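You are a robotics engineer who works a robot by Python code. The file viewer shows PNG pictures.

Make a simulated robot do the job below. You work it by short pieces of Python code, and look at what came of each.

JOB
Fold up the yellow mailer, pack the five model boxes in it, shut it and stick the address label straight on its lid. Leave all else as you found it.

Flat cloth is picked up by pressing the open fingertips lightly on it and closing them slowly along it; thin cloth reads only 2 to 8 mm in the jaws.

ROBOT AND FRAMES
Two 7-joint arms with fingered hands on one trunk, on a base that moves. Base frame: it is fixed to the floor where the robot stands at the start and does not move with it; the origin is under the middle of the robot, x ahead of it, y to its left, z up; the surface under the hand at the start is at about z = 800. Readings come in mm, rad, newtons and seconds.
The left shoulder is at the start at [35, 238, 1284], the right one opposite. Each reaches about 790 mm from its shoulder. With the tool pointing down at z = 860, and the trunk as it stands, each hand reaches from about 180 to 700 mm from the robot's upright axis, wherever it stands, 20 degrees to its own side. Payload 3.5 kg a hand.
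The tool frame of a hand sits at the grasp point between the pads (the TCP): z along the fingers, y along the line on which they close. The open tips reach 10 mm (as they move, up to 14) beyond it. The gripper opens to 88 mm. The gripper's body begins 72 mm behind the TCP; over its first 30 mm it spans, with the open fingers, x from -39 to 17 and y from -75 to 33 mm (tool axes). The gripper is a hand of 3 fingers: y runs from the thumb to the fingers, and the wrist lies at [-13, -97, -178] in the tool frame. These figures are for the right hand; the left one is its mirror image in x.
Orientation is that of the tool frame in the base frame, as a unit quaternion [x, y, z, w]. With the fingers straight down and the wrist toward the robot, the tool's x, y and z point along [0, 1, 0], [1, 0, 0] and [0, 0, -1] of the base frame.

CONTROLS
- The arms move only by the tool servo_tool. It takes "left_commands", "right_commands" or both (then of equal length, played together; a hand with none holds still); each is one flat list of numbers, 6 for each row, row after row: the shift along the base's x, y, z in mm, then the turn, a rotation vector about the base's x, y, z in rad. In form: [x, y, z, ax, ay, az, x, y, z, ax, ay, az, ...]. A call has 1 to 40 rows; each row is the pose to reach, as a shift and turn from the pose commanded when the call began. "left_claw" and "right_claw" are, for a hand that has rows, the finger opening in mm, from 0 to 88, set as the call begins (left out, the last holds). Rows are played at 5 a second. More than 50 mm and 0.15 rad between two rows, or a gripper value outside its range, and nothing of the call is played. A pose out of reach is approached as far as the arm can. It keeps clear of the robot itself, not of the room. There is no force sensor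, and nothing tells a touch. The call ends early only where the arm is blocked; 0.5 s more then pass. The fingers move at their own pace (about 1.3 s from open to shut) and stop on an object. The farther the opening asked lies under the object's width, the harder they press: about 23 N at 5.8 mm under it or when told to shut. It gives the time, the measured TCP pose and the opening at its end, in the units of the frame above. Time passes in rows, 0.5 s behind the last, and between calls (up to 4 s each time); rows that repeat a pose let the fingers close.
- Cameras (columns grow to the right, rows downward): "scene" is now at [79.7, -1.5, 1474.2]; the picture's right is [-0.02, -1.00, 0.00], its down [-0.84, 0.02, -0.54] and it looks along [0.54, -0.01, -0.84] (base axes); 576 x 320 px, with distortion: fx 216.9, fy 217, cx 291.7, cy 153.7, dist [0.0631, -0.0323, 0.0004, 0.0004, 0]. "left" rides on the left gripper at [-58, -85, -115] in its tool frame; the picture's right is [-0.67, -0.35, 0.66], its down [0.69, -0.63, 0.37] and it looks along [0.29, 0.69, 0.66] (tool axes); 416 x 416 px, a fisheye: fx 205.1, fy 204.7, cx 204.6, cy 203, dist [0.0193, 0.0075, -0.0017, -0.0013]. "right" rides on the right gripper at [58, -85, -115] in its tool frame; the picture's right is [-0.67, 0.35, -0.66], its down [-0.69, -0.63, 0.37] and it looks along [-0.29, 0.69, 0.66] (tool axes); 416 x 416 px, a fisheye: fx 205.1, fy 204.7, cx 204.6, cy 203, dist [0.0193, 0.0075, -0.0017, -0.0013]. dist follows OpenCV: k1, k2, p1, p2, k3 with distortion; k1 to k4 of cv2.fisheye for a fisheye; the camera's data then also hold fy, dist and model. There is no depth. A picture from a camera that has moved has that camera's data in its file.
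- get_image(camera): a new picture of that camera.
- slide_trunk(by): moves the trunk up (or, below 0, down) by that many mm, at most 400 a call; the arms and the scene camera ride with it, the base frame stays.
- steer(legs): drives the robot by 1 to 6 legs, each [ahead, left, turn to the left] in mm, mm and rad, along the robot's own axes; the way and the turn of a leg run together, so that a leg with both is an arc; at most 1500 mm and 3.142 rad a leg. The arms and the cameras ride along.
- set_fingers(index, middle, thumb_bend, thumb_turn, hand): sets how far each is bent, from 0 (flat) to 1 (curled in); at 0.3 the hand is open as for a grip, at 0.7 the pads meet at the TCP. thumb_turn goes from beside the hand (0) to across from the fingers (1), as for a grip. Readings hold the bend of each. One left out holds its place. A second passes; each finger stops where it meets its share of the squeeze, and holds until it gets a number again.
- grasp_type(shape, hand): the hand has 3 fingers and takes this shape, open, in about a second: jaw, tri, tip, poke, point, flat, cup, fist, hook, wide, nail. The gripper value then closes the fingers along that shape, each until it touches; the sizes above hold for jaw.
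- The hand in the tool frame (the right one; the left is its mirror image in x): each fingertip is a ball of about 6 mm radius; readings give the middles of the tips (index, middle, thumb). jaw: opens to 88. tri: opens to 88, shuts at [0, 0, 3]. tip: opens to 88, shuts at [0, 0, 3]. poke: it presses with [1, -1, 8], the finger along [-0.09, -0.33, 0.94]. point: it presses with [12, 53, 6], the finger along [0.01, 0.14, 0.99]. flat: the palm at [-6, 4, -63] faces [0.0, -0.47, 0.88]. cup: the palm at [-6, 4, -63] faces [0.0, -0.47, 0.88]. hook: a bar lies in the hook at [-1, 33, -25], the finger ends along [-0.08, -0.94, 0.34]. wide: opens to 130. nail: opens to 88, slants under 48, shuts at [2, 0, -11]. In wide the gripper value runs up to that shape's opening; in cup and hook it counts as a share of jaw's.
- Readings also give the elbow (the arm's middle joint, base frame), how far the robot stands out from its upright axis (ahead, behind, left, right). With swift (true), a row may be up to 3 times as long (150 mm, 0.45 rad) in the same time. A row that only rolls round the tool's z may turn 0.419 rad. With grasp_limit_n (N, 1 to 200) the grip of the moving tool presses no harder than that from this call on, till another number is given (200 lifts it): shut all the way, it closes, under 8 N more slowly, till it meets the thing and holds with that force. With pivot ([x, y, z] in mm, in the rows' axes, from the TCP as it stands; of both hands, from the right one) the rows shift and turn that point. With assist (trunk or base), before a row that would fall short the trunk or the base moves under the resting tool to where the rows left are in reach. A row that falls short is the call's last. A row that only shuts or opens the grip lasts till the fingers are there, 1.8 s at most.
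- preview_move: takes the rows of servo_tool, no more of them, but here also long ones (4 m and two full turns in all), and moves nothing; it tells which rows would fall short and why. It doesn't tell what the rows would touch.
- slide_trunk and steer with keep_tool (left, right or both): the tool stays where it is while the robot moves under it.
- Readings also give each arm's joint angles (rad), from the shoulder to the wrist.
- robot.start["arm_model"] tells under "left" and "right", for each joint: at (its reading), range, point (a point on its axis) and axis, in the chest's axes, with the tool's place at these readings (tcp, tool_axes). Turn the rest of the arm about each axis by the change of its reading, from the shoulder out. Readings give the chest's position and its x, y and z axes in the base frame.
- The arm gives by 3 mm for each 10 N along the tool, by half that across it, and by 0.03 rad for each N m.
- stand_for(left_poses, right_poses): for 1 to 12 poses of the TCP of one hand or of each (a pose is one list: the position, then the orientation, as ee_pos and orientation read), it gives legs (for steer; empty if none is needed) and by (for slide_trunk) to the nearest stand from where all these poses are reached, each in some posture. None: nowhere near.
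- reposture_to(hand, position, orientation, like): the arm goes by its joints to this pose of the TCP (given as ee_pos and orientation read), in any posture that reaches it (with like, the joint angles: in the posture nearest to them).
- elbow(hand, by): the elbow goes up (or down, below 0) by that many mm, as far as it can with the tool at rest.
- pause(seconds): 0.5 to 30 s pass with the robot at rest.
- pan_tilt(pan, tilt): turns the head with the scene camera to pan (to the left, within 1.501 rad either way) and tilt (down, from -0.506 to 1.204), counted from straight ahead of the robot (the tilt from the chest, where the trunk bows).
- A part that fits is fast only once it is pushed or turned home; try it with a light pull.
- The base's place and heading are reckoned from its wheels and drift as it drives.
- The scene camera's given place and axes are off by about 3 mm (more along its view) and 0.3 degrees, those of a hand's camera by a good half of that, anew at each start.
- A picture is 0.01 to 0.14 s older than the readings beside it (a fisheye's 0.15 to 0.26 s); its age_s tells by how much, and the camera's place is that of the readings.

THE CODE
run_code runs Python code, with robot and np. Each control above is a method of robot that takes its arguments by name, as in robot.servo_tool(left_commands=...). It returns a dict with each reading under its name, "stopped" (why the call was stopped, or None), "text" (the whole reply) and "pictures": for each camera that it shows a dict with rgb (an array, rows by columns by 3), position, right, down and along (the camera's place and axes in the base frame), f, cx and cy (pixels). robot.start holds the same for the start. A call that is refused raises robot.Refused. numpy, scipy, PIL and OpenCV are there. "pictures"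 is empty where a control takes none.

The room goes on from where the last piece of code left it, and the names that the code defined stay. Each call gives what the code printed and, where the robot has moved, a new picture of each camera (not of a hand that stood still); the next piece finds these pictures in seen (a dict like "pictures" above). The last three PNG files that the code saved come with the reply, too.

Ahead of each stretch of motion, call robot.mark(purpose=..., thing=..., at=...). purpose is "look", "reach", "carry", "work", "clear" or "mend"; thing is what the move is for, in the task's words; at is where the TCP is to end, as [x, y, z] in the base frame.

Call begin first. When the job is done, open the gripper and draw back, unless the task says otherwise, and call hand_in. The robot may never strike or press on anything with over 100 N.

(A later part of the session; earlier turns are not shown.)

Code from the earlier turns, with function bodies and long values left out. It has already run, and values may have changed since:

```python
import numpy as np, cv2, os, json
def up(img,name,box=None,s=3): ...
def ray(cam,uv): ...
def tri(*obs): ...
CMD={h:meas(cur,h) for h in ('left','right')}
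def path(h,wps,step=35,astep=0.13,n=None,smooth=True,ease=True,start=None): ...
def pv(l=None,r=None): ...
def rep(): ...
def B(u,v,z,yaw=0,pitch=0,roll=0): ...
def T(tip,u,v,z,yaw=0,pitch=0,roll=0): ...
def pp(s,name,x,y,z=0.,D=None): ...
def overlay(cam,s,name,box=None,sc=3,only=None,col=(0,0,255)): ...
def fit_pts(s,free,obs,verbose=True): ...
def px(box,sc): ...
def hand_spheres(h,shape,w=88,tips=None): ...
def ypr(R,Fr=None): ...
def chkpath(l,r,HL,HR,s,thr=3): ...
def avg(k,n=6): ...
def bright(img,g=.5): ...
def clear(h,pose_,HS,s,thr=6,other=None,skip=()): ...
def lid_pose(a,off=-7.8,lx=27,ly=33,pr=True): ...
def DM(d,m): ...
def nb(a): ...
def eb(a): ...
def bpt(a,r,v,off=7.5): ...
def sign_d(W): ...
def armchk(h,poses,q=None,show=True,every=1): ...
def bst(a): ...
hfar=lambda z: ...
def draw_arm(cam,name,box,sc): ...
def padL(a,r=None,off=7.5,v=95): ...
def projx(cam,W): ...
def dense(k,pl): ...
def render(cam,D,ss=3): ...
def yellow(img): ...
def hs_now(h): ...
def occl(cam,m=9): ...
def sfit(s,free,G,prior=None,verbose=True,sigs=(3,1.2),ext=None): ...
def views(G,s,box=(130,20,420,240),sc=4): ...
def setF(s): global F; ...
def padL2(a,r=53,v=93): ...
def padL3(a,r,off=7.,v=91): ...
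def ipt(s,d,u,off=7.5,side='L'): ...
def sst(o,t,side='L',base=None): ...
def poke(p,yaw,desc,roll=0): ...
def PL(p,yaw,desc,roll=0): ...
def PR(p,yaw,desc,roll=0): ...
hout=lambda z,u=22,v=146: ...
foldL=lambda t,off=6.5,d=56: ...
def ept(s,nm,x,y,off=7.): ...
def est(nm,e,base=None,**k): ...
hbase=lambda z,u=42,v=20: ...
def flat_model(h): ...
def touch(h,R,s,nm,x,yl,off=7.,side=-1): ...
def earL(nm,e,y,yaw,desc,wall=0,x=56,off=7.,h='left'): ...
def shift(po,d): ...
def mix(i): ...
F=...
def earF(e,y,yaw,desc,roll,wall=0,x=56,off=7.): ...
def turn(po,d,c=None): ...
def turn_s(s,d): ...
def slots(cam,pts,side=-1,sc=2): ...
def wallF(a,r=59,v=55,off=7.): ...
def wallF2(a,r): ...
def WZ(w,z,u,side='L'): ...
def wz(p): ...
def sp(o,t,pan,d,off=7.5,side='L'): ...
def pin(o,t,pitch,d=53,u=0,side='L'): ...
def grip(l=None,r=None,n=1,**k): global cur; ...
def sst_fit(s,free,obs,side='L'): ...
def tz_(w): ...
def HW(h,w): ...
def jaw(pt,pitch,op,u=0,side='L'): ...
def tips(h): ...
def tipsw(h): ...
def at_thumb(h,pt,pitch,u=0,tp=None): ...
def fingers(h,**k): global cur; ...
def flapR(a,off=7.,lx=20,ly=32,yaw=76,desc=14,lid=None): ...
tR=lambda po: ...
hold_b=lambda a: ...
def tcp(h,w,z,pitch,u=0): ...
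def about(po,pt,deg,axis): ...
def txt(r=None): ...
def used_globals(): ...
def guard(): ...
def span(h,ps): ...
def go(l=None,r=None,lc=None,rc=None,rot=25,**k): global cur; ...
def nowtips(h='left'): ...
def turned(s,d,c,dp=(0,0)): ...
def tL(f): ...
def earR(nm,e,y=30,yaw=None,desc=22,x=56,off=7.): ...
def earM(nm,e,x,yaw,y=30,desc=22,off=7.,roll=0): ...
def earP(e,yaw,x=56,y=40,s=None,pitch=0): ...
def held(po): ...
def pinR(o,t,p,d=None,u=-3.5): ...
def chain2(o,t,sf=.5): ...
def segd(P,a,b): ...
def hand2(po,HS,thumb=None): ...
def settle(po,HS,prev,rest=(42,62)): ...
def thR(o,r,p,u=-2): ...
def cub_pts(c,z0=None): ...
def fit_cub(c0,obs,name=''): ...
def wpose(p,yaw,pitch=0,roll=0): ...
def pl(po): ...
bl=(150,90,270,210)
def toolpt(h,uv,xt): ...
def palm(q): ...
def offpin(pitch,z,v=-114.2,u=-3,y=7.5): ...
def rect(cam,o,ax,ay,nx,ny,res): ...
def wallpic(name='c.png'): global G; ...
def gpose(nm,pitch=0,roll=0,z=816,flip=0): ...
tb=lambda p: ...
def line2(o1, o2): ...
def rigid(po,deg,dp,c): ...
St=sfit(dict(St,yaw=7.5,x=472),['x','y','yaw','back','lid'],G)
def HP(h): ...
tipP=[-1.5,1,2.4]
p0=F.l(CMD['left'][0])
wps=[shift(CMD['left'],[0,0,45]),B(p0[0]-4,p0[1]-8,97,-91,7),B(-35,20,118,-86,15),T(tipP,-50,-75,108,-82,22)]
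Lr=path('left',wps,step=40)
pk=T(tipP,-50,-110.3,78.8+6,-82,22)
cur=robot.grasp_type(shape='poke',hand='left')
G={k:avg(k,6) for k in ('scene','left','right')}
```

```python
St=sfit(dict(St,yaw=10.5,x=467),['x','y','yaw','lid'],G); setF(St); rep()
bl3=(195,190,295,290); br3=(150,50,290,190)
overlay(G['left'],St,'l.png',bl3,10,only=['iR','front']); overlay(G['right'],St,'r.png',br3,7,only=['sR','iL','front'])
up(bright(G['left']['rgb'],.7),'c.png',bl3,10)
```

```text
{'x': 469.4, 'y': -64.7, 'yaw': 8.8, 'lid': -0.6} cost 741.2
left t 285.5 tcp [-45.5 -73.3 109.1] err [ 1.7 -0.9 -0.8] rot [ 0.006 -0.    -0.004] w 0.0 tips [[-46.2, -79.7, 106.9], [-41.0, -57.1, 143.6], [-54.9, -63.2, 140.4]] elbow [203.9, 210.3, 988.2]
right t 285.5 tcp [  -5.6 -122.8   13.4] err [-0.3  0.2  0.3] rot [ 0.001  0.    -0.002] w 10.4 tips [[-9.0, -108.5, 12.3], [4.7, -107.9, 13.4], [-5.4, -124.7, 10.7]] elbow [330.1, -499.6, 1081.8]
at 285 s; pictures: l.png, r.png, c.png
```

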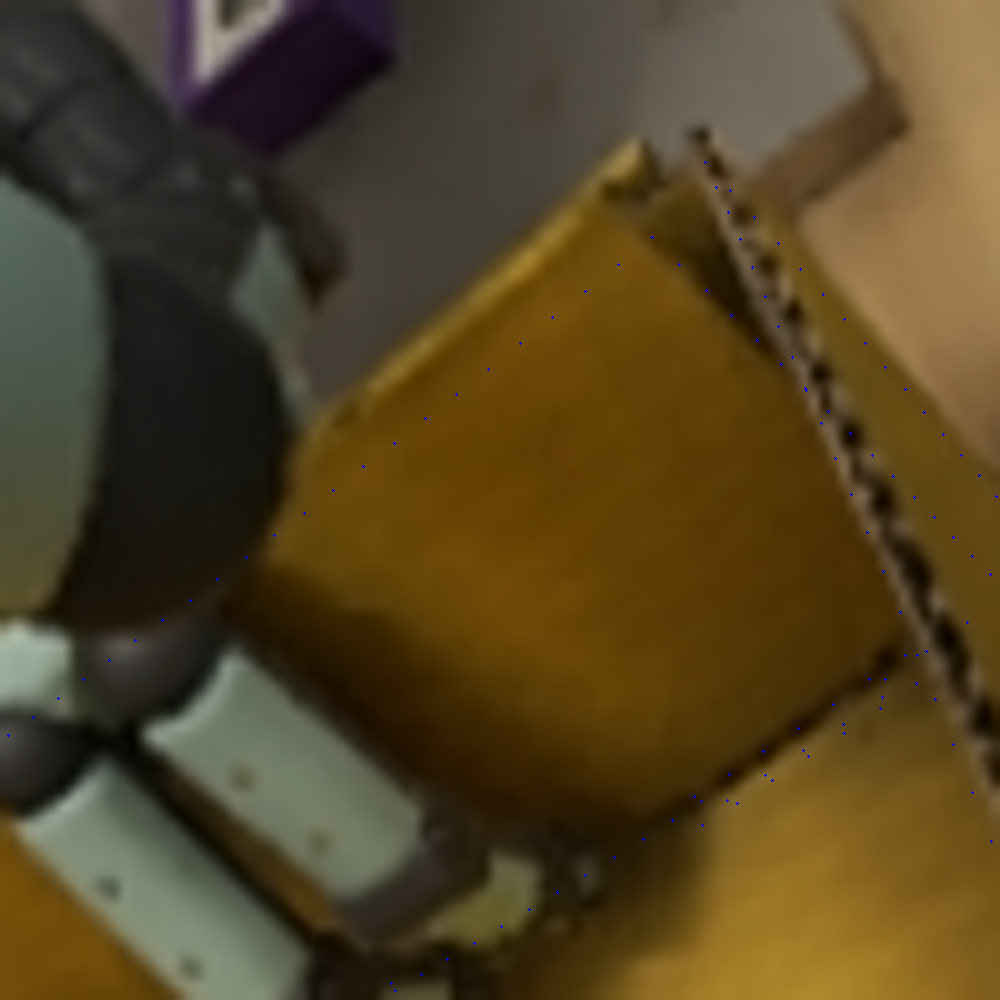

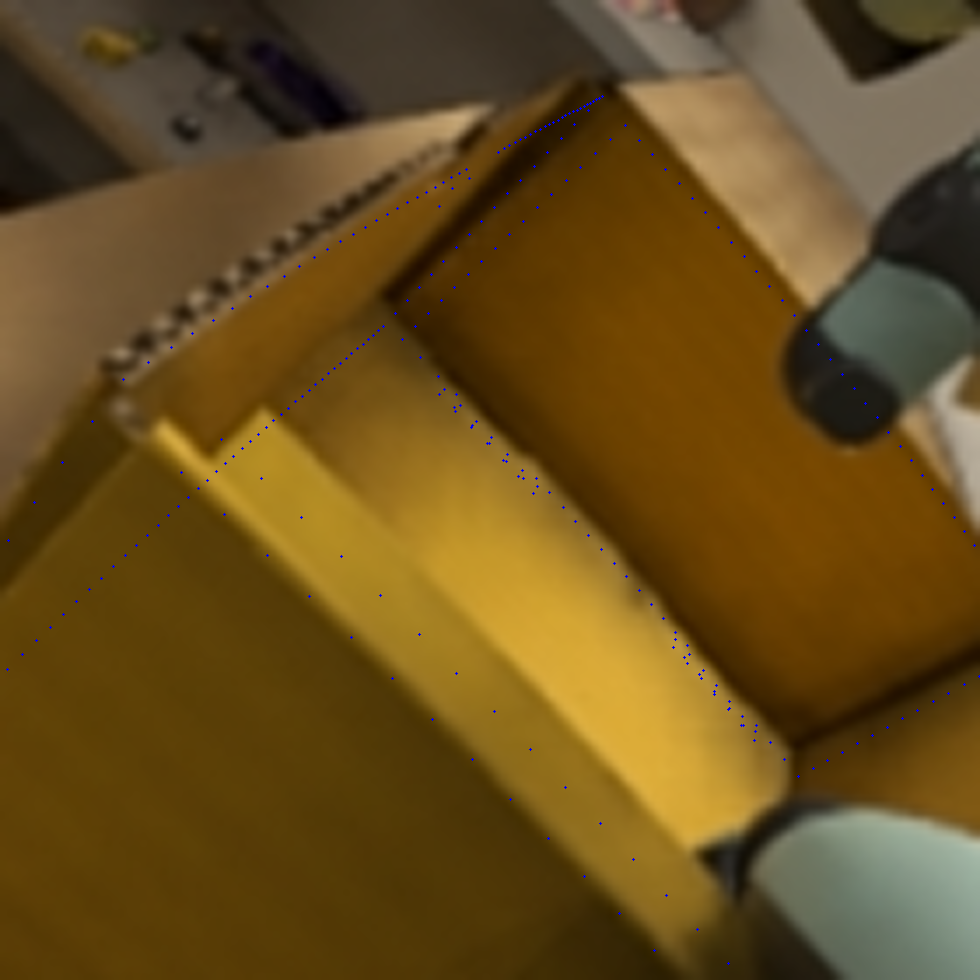

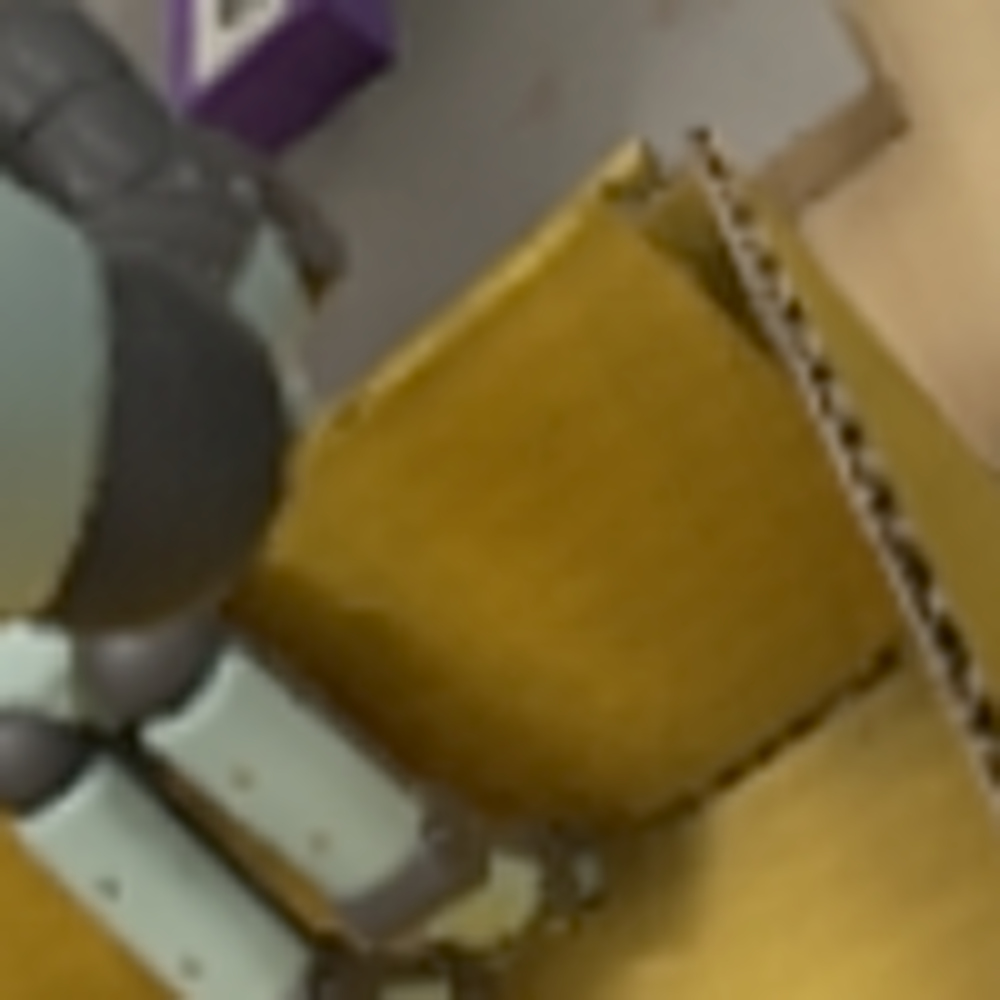

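```python
fl=px(bl3,10); fr=px(br3,7)
def line3(c1,a1,b1,c2,a2,b2):
    n1=np.cross(ray(c1,a1),ray(c1,b1)); n2=np.cross(ray(c2,a2),ray(c2,b2)); d=np.cross(n1,n2); d/=np.linalg.norm(d)
    p=np.linalg.solve(np.array([n1,n2,d]),[n1@c1['position'],n2@c2['position'],d@c1['position']]); return p,d
p_,d_=line3(G['left'],fl(590,197),fl(365,400),G['right'],fr(262,408),fr(700,850))
pL,dL=F.l(p_),F.R.T@d_
for u in (-74,-50,0): print((pL+dL*(u-pL[0])/dL[0]).round(1))
print('corner',F.l(tri((G['left'],fl(598,190)),(G['right'],fr(262,408)))[0]).round(1),'outer',F.l(tri((G['left'],fl(637,142)),(G['right'],fr(155,428)))[0]).round(1),'front',F.l(tri((G['left'],fl(697,130)),(G['right'],fr(110,362)))[0]).round(1))
obs=[(G['right'],fr(385,295),'base',-75.2,113.2,1.5),(G['right'],fr(793,748),'base',75.2,113.2,1.5),(G['left'],fl(697,130),'front',73.3,116),(G['right'],fr(110,362),'front',73.3,116),(G['left'],np.array([207.3,301.]),'base',75.2,-113.2,1.5)]
s2=fit_pts(St,['x','y','yaw','front'],obs)
```

```text
[ -74.  -114.3   80.2]
[ -50.  -112.7   79.9]
[   0.  -109.4   79.2]
corner [ -73.2 -114.2   80.2] outer [ -77.2 -120.9   77.1] front [ -82.9 -117.1   76.3]
{'x': 463.4, 'y': -64.4, 'yaw': 9.2, 'front': 89.0} res px [2.  1.9 1.8 0.7 1.9]
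at 285 s; pictures: none, as the robot has not moved
```

```python
tipP=[-1.5,5,4.3]
a_=T(tipP,-52,-111,95,-82,20); b_=T(tipP,-52,-112.3,86.5,-82,20); c2=T(tipP,-52,-112.3,73,-82,20)
Lr=path('left',[a_],n=2,ease=False)+[b_]+path('left',[c2],n=3,ease=False,start=b_)
Rr=[CMD['right']]*3+[shift(CMD['right'],[0,0,-z]) for z in (1,2,3)]
robot.mark(purpose='work',thing='top of the right inner wall of the yellow mailer',at=[float(v) for v in c2[0]])
go(Lr,Rr,grasp_limit_n=14)
print(cur['left_fingertips'],cur['left_bend'])
G={k:avg(k,8) for k in ('left','right')}
up(bright(G['right']['rgb'],.7),'r.png',br3,7); up(bright(G['left']['rgb'],.7),'l.png',(170,170,310,310),7)
```

```text
left 6 rows, span 48 mm 2 deg
right 6 rows, span 3 mm 0 deg
left t 287.2 tcp [ -49.6 -107.3   83.5] err [ 1.8 -1.3  8.2] rot [-0.011 -0.001 -0.001] w 0.0 tips [[-51.4, -109.2, 80.9], [-44.7, -89.9, 120.1], [-56.9, -93.0, 115.0]] elbow [207.2, 181.0, 981.3]
right t 287.2 tcp [  -5.3 -121.4   12.1] err [-0.   1.6  2. ] rot [ 0.001 -0.001 -0.004] w 10.5 tips [[-9.1, -107.0, 10.2], [5.0, -106.6, 12.1], [-5.1, -123.4, 9.4]] elbow [329.8, -498.4, 1080.2]
[[-2.0, 0.6, 3.0], [7.3, -2.6, -40.1], [-5.3, -3.1, -34.8]] [0.7, 0.93, 1.0, 1.0]
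at 287 s; pictures: scene, left, r.png, l.png
```

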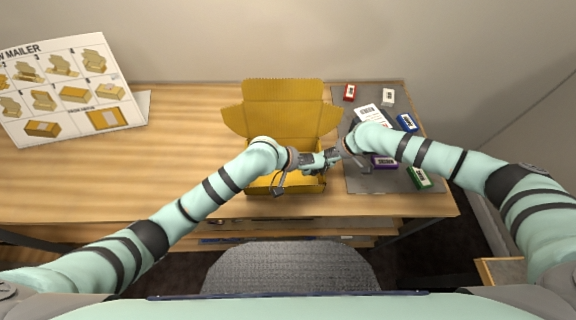

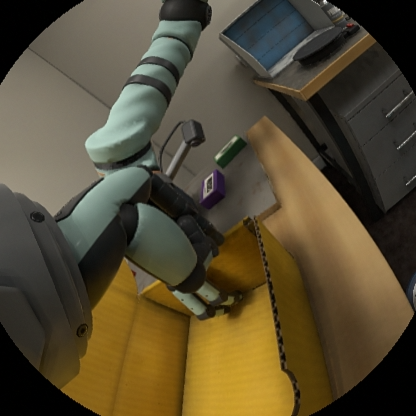

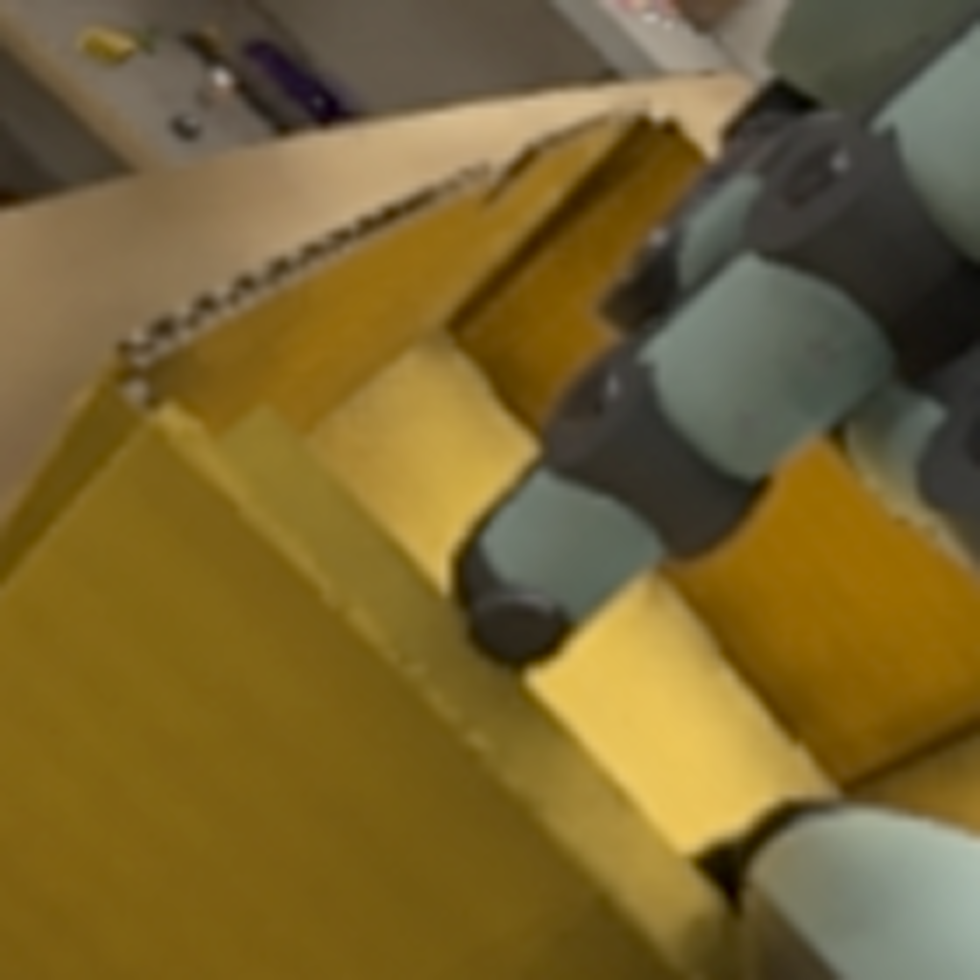

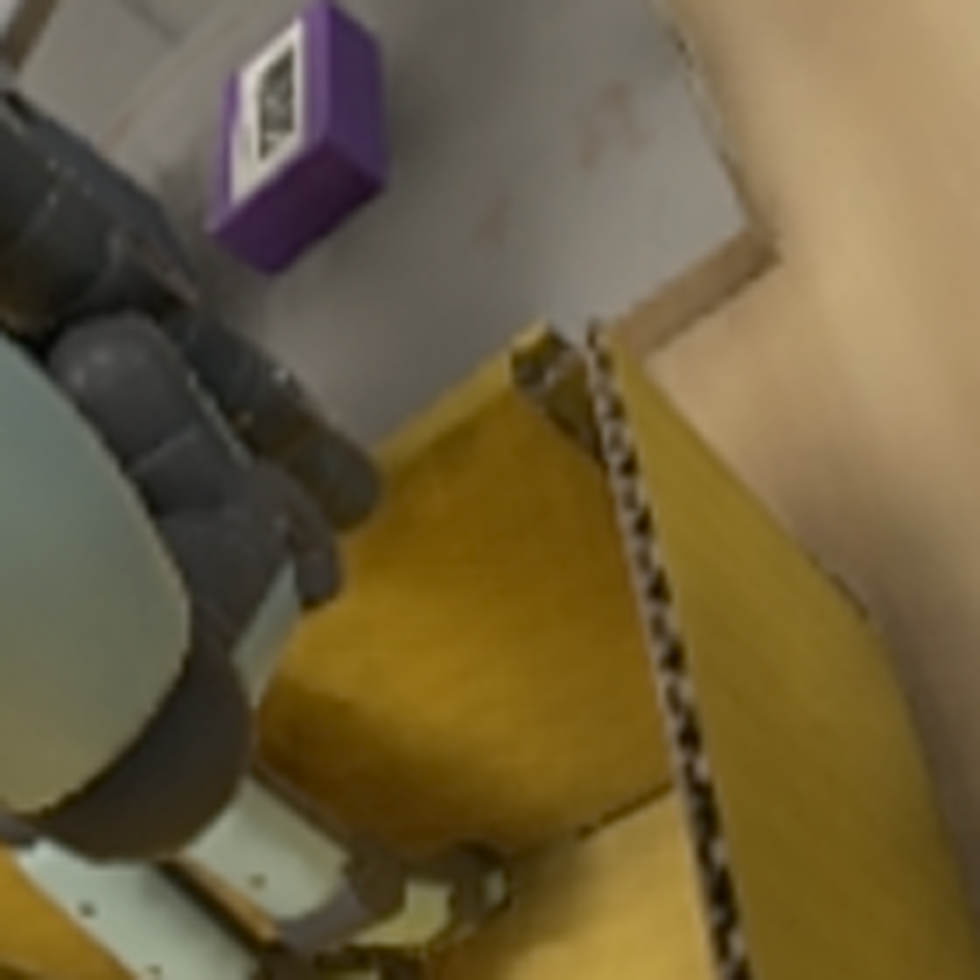

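```python
G={k:avg(k,16) for k in ('left','right')}
bl4=(225,205,275,255); br4=(160,90,210,140)
up(bright(G['right']['rgb'],.7),'r.png',br4,18); up(bright(G['left']['rgb'],.6),'l.png',bl4,18)
up(bright(G['left']['rgb'],.6),'c.png',(185,265,285,335),11)
```

```text
at 287 s; pictures: r.png, l.png, c.png
```

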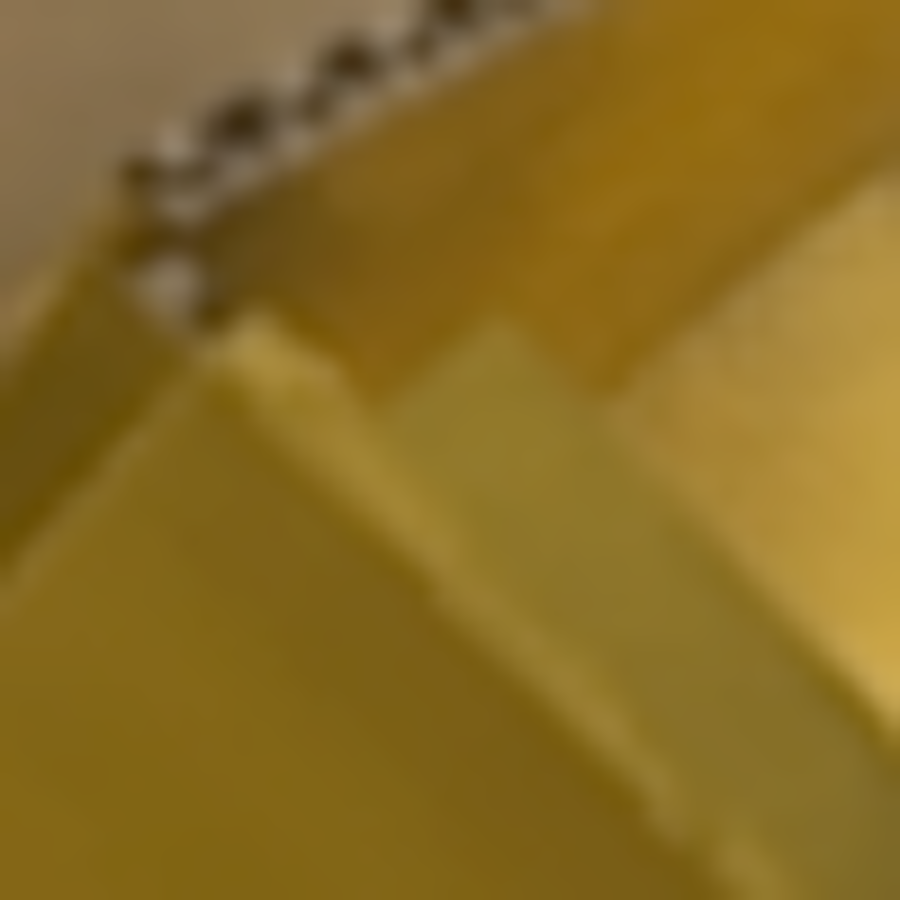

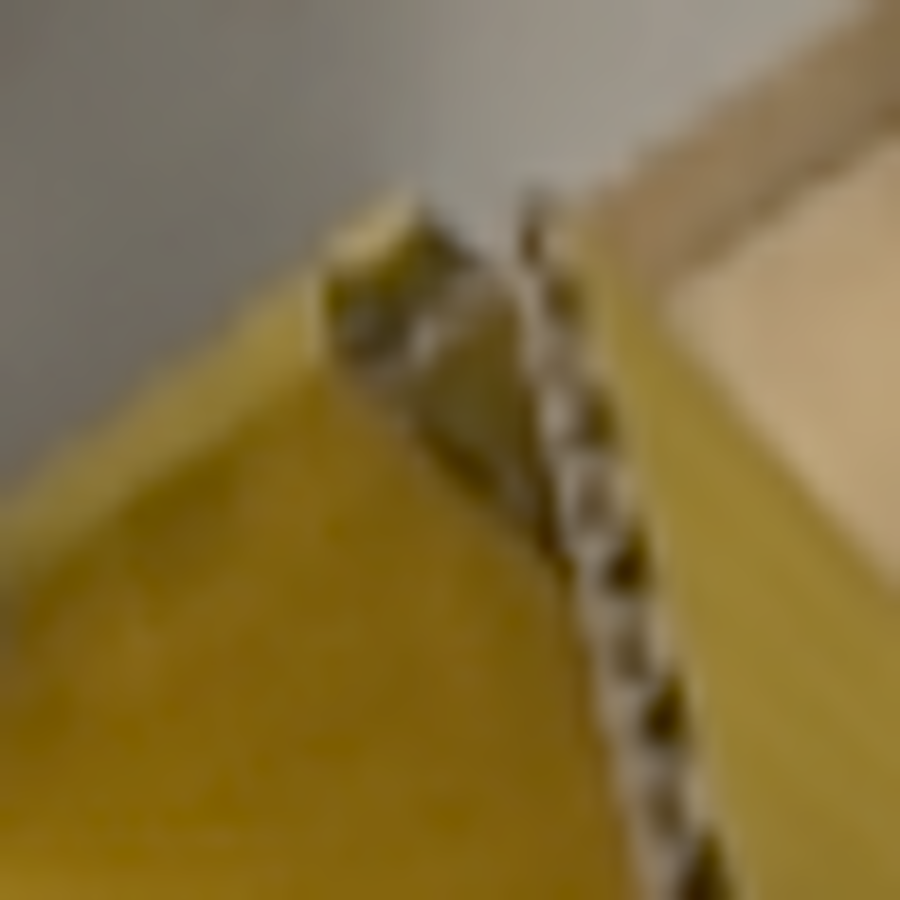

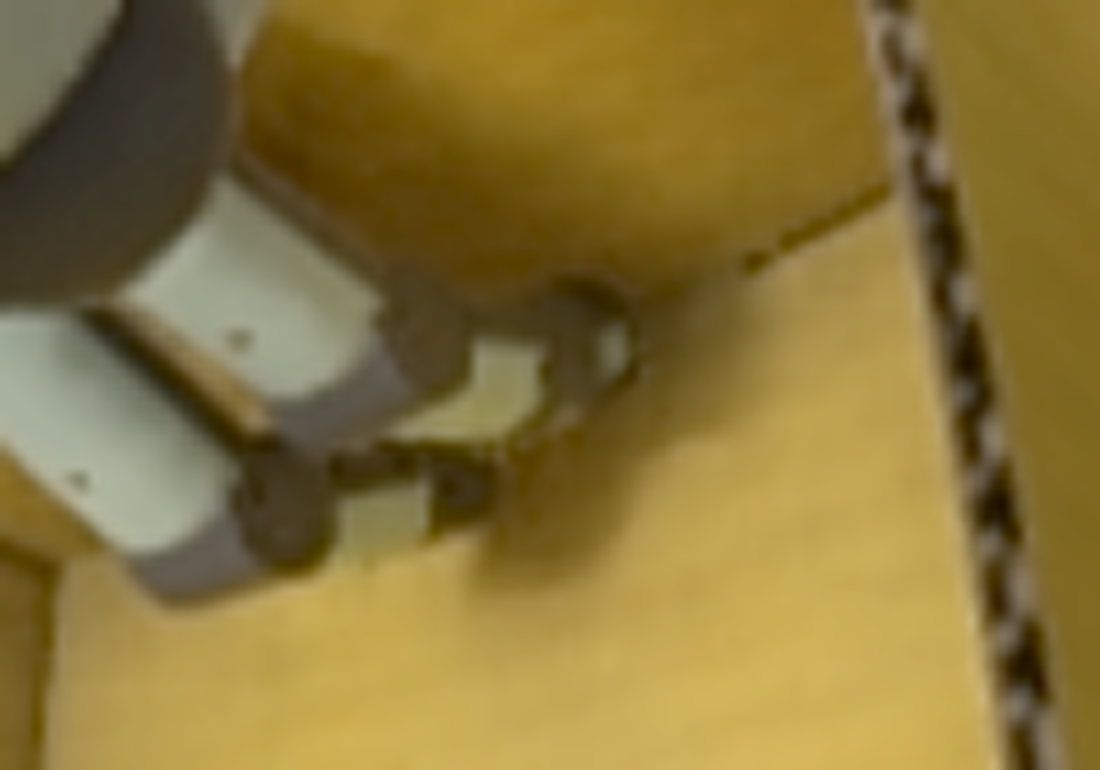

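```python
fl=px(bl4,18); fr=px(br4,18)
for nm,a,b in (('ridge a',(318,365),(500,315)),('ridge b',(318,310),(500,315)),('ridge c',(318,265),(500,315)),('outer',(405,190),(215,350)),('outer2',(420,215),(255,320)),('front',(533,195),(130,170))):
    p,res=tri((G['left'],fl(*a)),(G['right'],fr(*b))); print(nm,F.l(p).round(1),res)
for k in G: print(k,F.l(G[k]['position']).round(1))
```

```text
ridge a [ -73.2 -110.6   77.5] [0.4 0.4]
ridge b [ -73.6 -112.6   78.3] [0.1 0.1]
ridge c [ -74.  -114.3   78.9] [0.6 0.6]
outer [ -77.7 -119.4   75.4] [0.2 0.2]
outer2 [ -77.9 -117.2   75.5] [0.1 0.1]
front [ -83.1 -114.4   74.8] [0.3 0.3]
left [-123.3    2.6  161.3]
right [ -69.4 -204.1  124.1]
at 287 s; pictures: none, as the robot has not moved
```

```python
Lr=[shift(CMD['left'],[0,-0.5,z]) for z in (6,10,10,10)]
Rr=[shift(CMD['right'],[0,0,z]) for z in (1.5,3,3,3)]
robot.mark(purpose='work',thing='top of the right inner wall of the yellow mailer',at=[float(v) for v in Lr[-1][0]])
go(Lr,Rr,rc=0,grasp_limit_n=200)
print(cur['left_fingertips'],cur['left_bend'],cur['right_fingertips'])
G={k:avg(k,16) for k in ('left','right')}
up(bright(G['right']['rgb'],.7),'r.png',br3,7)
up(bright(G['left']['rgb'],.6),'c.png',(185,265,285,335),11)
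```

```text
left 4 rows, span 10 mm 0 deg
right 4 rows, span 3 mm 0 deg
left t 288.5 tcp [ -51.1 -106.5   85.8] err [ 0.3 -0.1  0.5] rot [ 0.004  0.    -0.002] w 0.0 tips [[-52.9, -107.9, 83.9], [-46.1, -89.7, 122.7], [-58.4, -92.7, 117.5]] elbow [210.6, 178.9, 980.3]
right t 288.5 tcp [  -7.1 -121.5   12.1] err [-1.8  1.6 -1. ] rot [-0.001 -0.001 -0.002] w 10.4 tips [[-10.3, -106.5, 10.9], [3.0, -106.8, 11.4], [-6.9, -123.4, 9.4]] elbow [331.7, -502.3, 1084.7]
[[-2.0, 0.4, 2.2], [7.3, -2.6, -40.1], [-5.3, -3.1, -34.8]] [0.71, 0.93, 1.0, 1.0] [[4.3, 14.6, 1.7], [-9.0, 15.3, 1.2], [-0.3, -2.0, 2.6]]
at 289 s; pictures: scene, r.png, c.png
```

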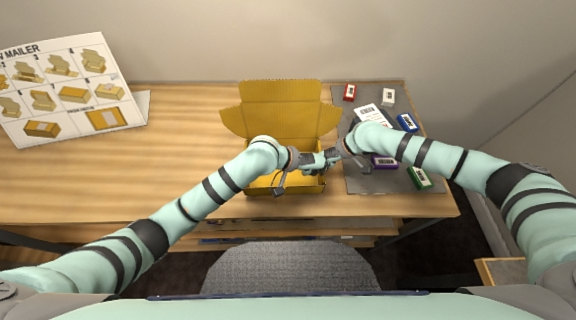

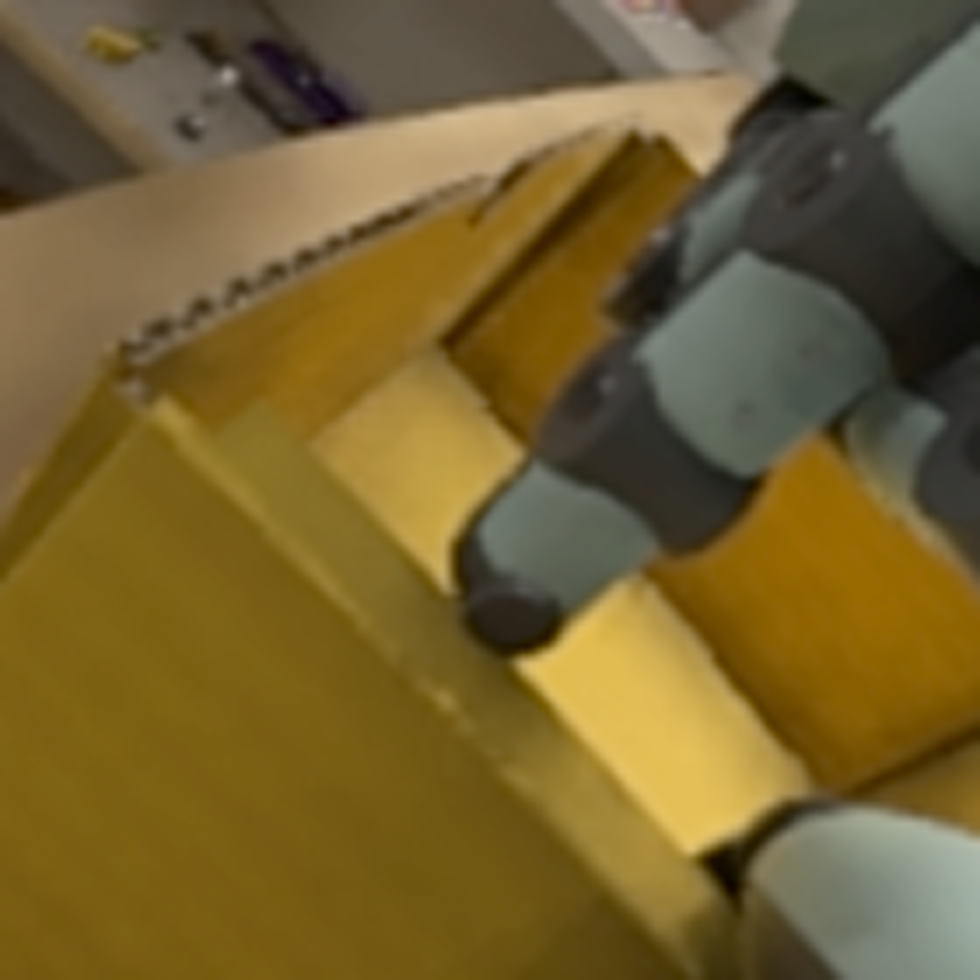

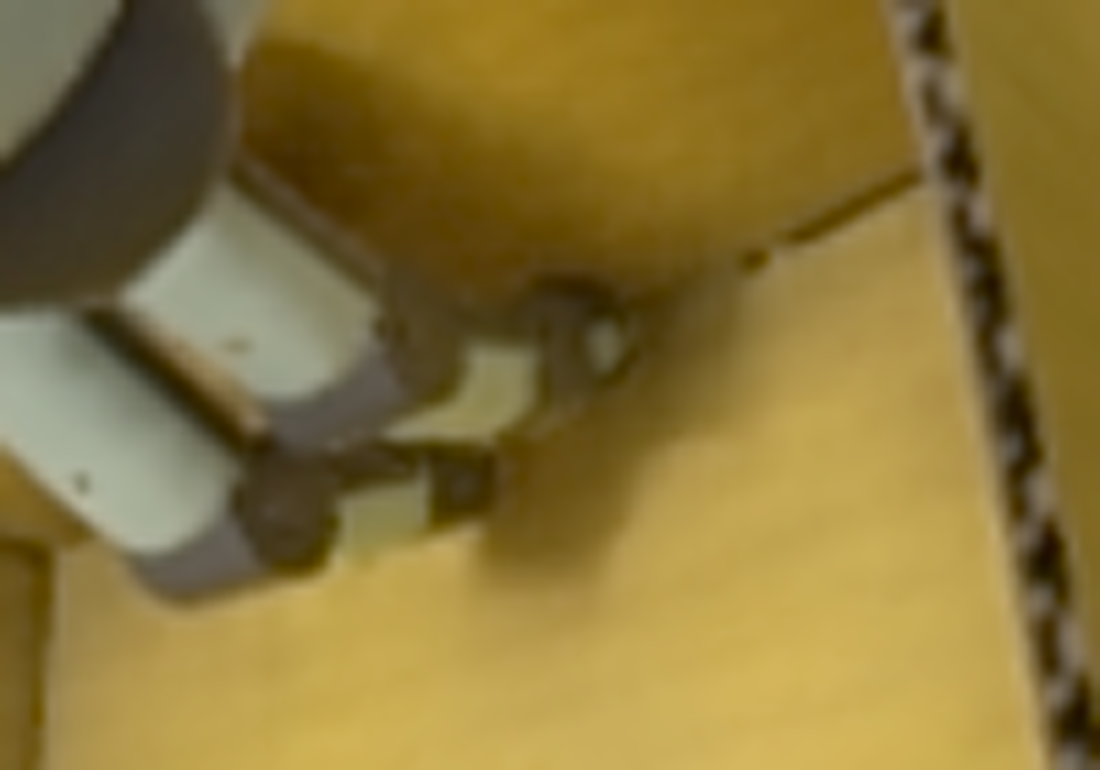

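```python
Rr=[shift(CMD['right'],[0,y,z]) for y,z in ((2,0.5),(4,1),(5,1.5),(5,1.5),(5,1.5))]
robot.mark(purpose='work',thing='right inner wall of the yellow mailer',at=[float(v) for v in Rr[-1][0]])
go(None,Rr,rc=26)
print(cur['left_fingertips'],cur['left_bend'],cur['right_fingertips'])
G={k:avg(k,16) for k in ('left','right')}
up(bright(G['right']['rgb'],.7),'r.png',br3,7)
up(bright(G['left']['rgb'],.6),'c.png',(185,265,285,335),11)
```

```text
right 5 rows, span 5 mm 0 deg
left t 290.7 tcp [ -51.4 -106.2   86.1] err [0.  0.3 0.8] rot [ 0.004  0.    -0.002] w 0.0 tips [[-53.2, -107.6, 84.2], [-46.3, -89.3, 123.0], [-58.8, -92.4, 117.4]] elbow [210.6, 178.9, 980.3]
right t 290.7 tcp [  -4.9 -117.6   15.1] err [0.4 0.4 0.5] rot [ 0.005  0.    -0.006] w 33.1 tips [[-8.7, -93.2, 12.7], [6.8, -93.8, 13.1], [-6.3, -137.6, 11.9]] elbow [333.8, -496.0, 1083.1]
[[-2.0, 0.4, 2.2], [7.3, -2.6, -40.1], [-5.5, -3.3, -34.4]] [0.71, 0.93, 1.0, 1.0] [[5.7, 24.0, 3.4], [-9.8, 24.6, 3.0], [-0.1, -20.1, 2.4]]
at 291 s; pictures: scene, right, r.png, c.png
```

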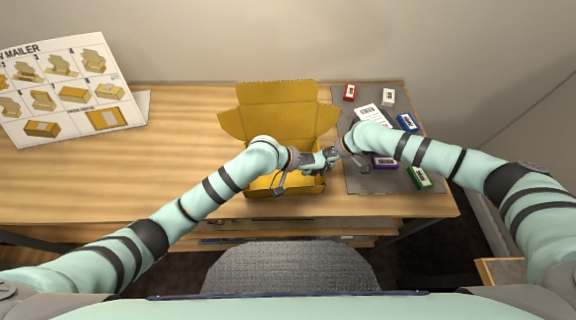

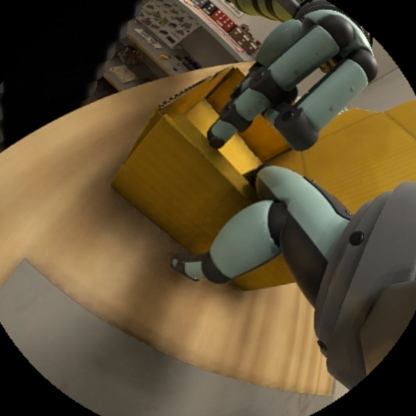

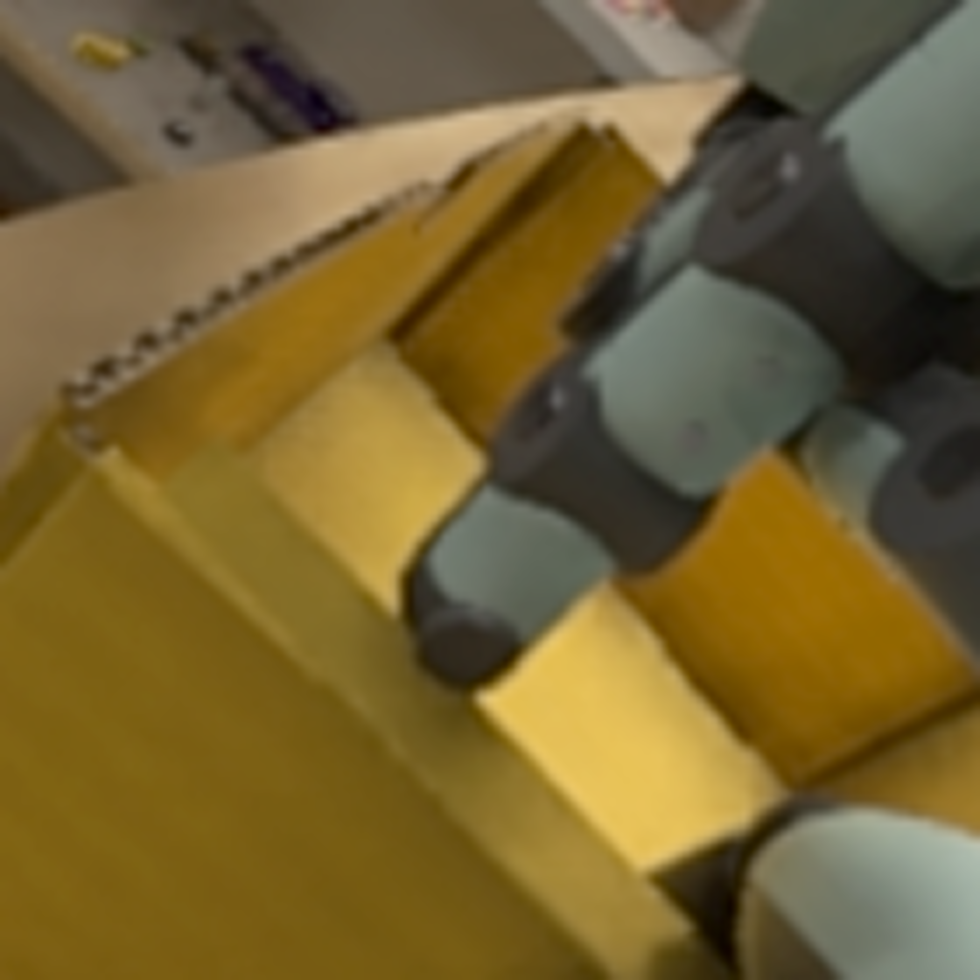

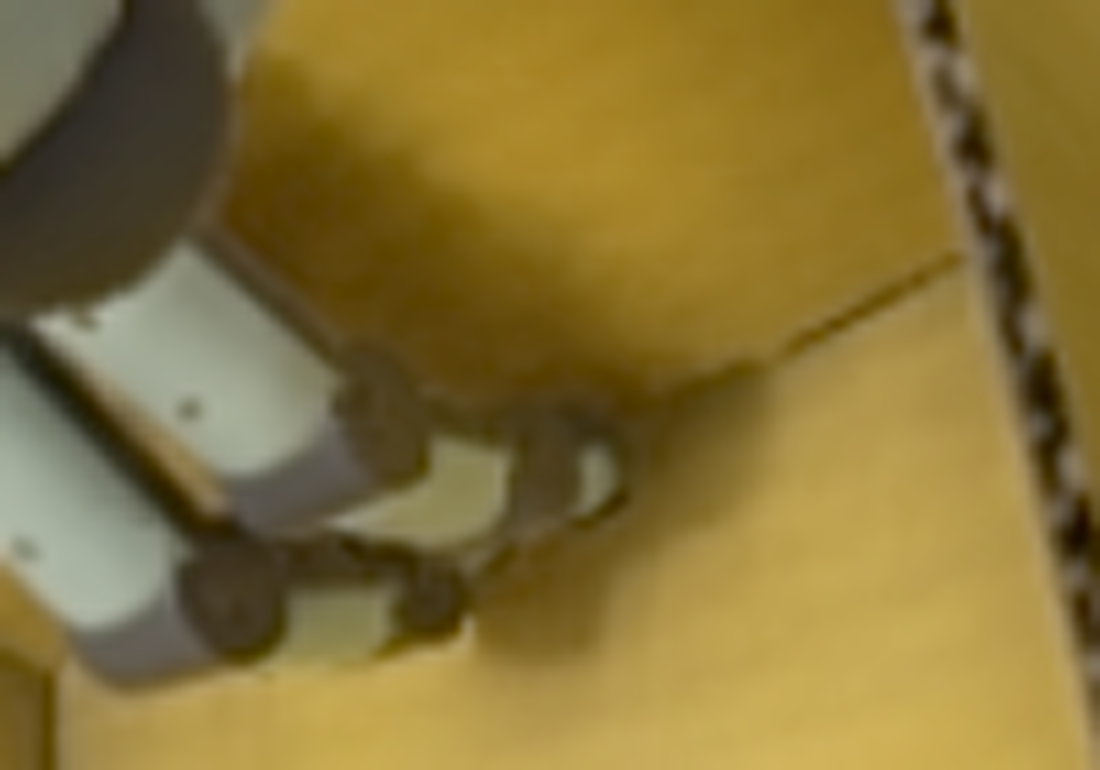

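```python
Lr=[shift(CMD['left'],[0,0,z]) for z in (5,7)]
Rr=[shift(CMD['right'],[0,1,0]),shift(CMD['right'],[0,2,-1])]
robot.mark(purpose='work',thing='right inner wall of the yellow mailer',at=[float(v) for v in Rr[-1][0]])
go(Lr,Rr+[Rr[-1]]*6,rc=0,grasp_limit_n=200)
print(cur['right_fingertips'],cur['right_bend'])
tp=np.array(cur['right_fingertips']); gap=tp[:2,1].mean()-tp[2,1]; print('gap',gap)
if gap>16.8: grip(r=0); print(cur['right_fingertips'],cur['right_bend'])
G={k:avg(k,16) for k in ('left','right')}
up(bright(G['right']['rgb'],.7),'r.png',br3,7)
up(bright(G['left']['rgb'],.6),'c.png',(185,265,285,335),11)
up(bright(G['left']['rgb'],.6),'l.png',(170,190,310,330),7)
```

```text
left 2 rows, span 7 mm 0 deg
right 8 rows, span 2 mm 0 deg
left t 292.7 tcp [ -51.  -108.2   92.6] err [ 0.4 -1.7  0.3] rot [ 0.004  0.    -0.002] w 0.0 tips [[-52.9, -108.8, 90.3], [-45.9, -91.3, 129.5], [-57.7, -94.1, 125.4]] elbow [208.5, 180.5, 982.7]
right t 292.7 tcp [  -4.3 -115.8   15.9] err [1.  0.2 2.3] rot [ 0.001  0.001 -0.004] w 10.4 tips [[-14.1, -110.2, 14.0], [3.9, -104.7, 14.2], [-3.8, -123.3, 15.2]] elbow [330.5, -493.6, 1082.4]
[[10.2, 4.8, 2.1], [-7.3, 11.6, 2.1], [-1.0, -7.4, 0.4]] [0.7, 0.66, 0.66, 1.0]
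gap 15.6
at 293 s; pictures: scene, right, left, r.png, c.png, l.png
```

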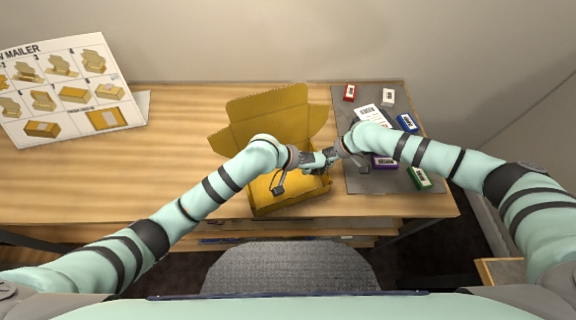

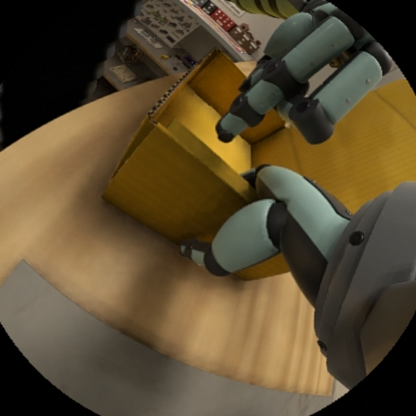

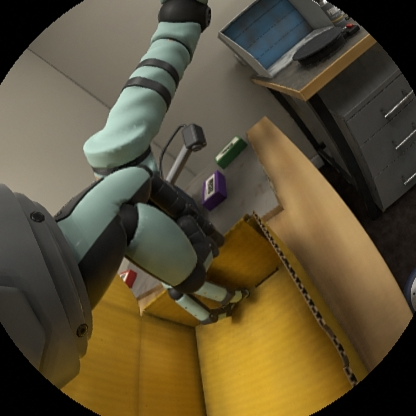

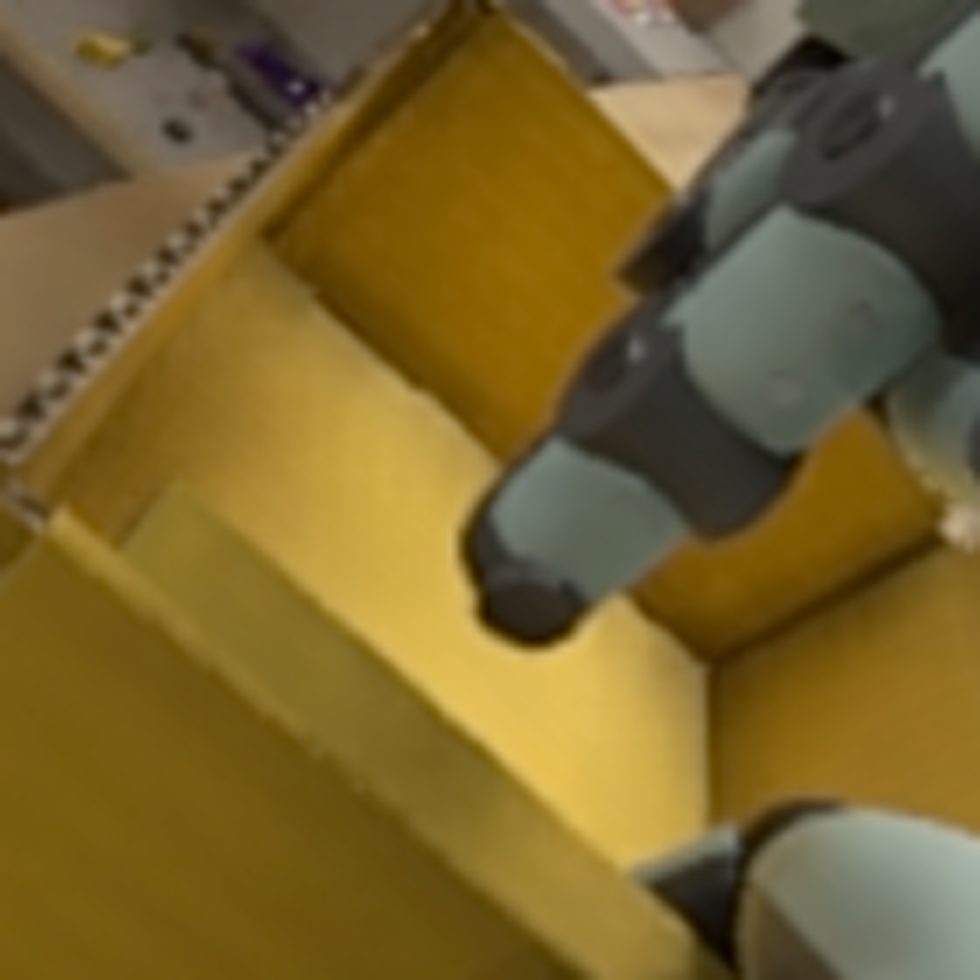

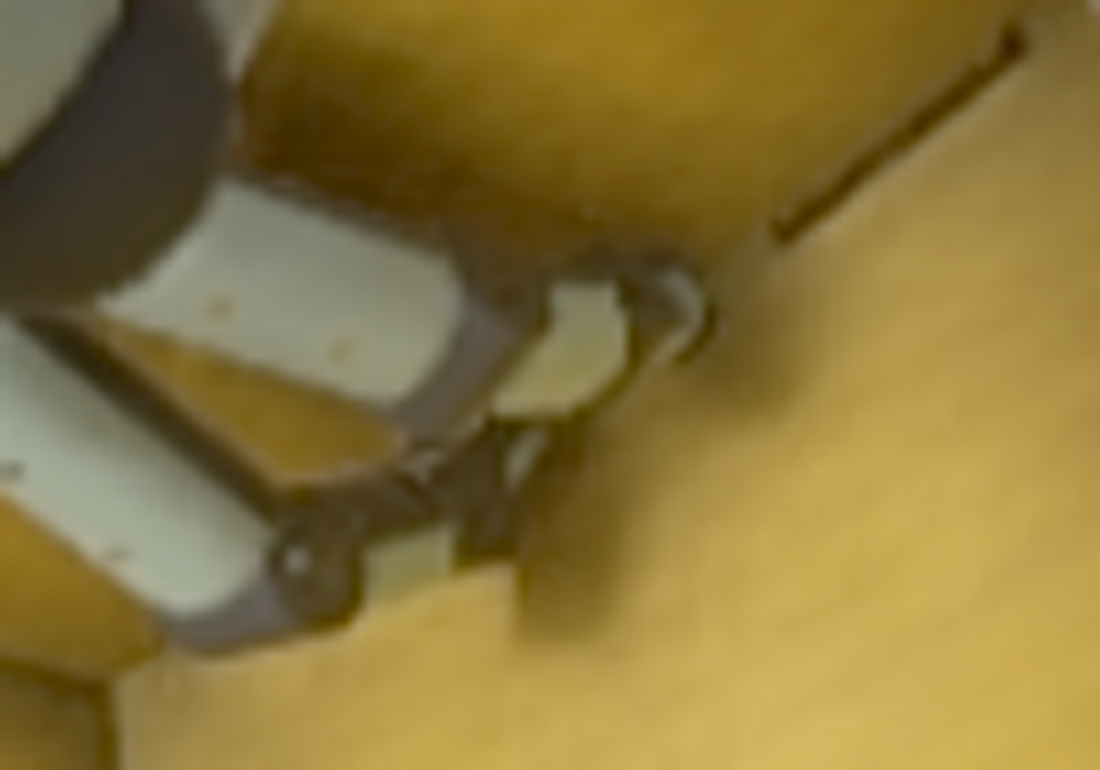

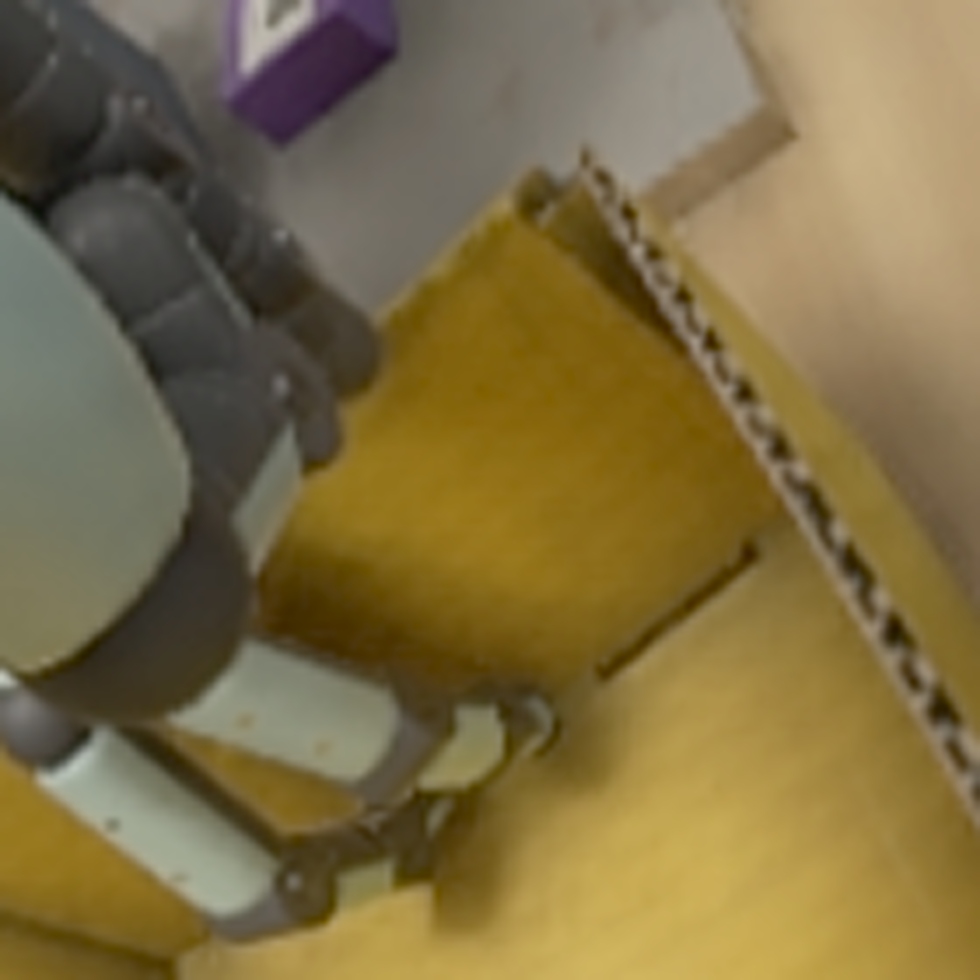

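```python
fl=px((170,190,310,330),7); fr=px(br3,7)
pc_,res=tri((G['left'],fl(516,203)),(G['right'],fr(178,482))); print('corner',F.l(pc_).round(1),res)
po_,res=tri((G['left'],fl(543,168)),(G['right'],fr(55,520))); print('outer',F.l(po_).round(1),res)
p_,d_=line3(G['left'],fl(510,203),fl(385,328),G['right'],fr(178,482),fr(630,870))
pL,dL=F.l(p_),F.R.T@d_
for u in (-74,-50,0): print((pL+dL*(u-pL[0])/dL[0]).round(1))
G['scene']=avg('scene',6)
s2=sfit(dict(St,x=448,y=-72,yaw=22,lid=2),['x','y','yaw'],G)
s3=sfit(dict(St,x=448,y=-72,yaw=22,lid=2),['x','y','yaw'],{'scene':G['scene']})
for s_ in (s2,s3): print([F.l(pp(s_,'sR',6,y,1.5*-1)).round(1) for y in (-74,-50,0)])
views(G,s2,box=(150,40,440,260),sc=4)
```

```text
corner [ -73.2 -122.2   81.2] [0.3 0.3]
outer [ -76.3 -129.    77.8] [0.6 0.6]
[ -74.  -122.9   81.4]
[ -50.  -118.3   81. ]
[   0.  -108.7   80.2]
{'x': 445.7, 'y': -66.0, 'yaw': 21.5} cost 1541.5
{'x': 444.0, 'y': -69.5, 'yaw': 24.5} cost 171.7
[array([ -71.2, -123.5,   76. ]), array([ -47.8, -118.2,   76. ]), array([   1. , -107.3,   76. ])]
[array([ -66.8, -129. ,   76. ]), array([ -43.7, -122.5,   76. ]), array([   4.5, -109. ,   76. ])]
at 293 s; pictures: s.png, l.png, r.png
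```

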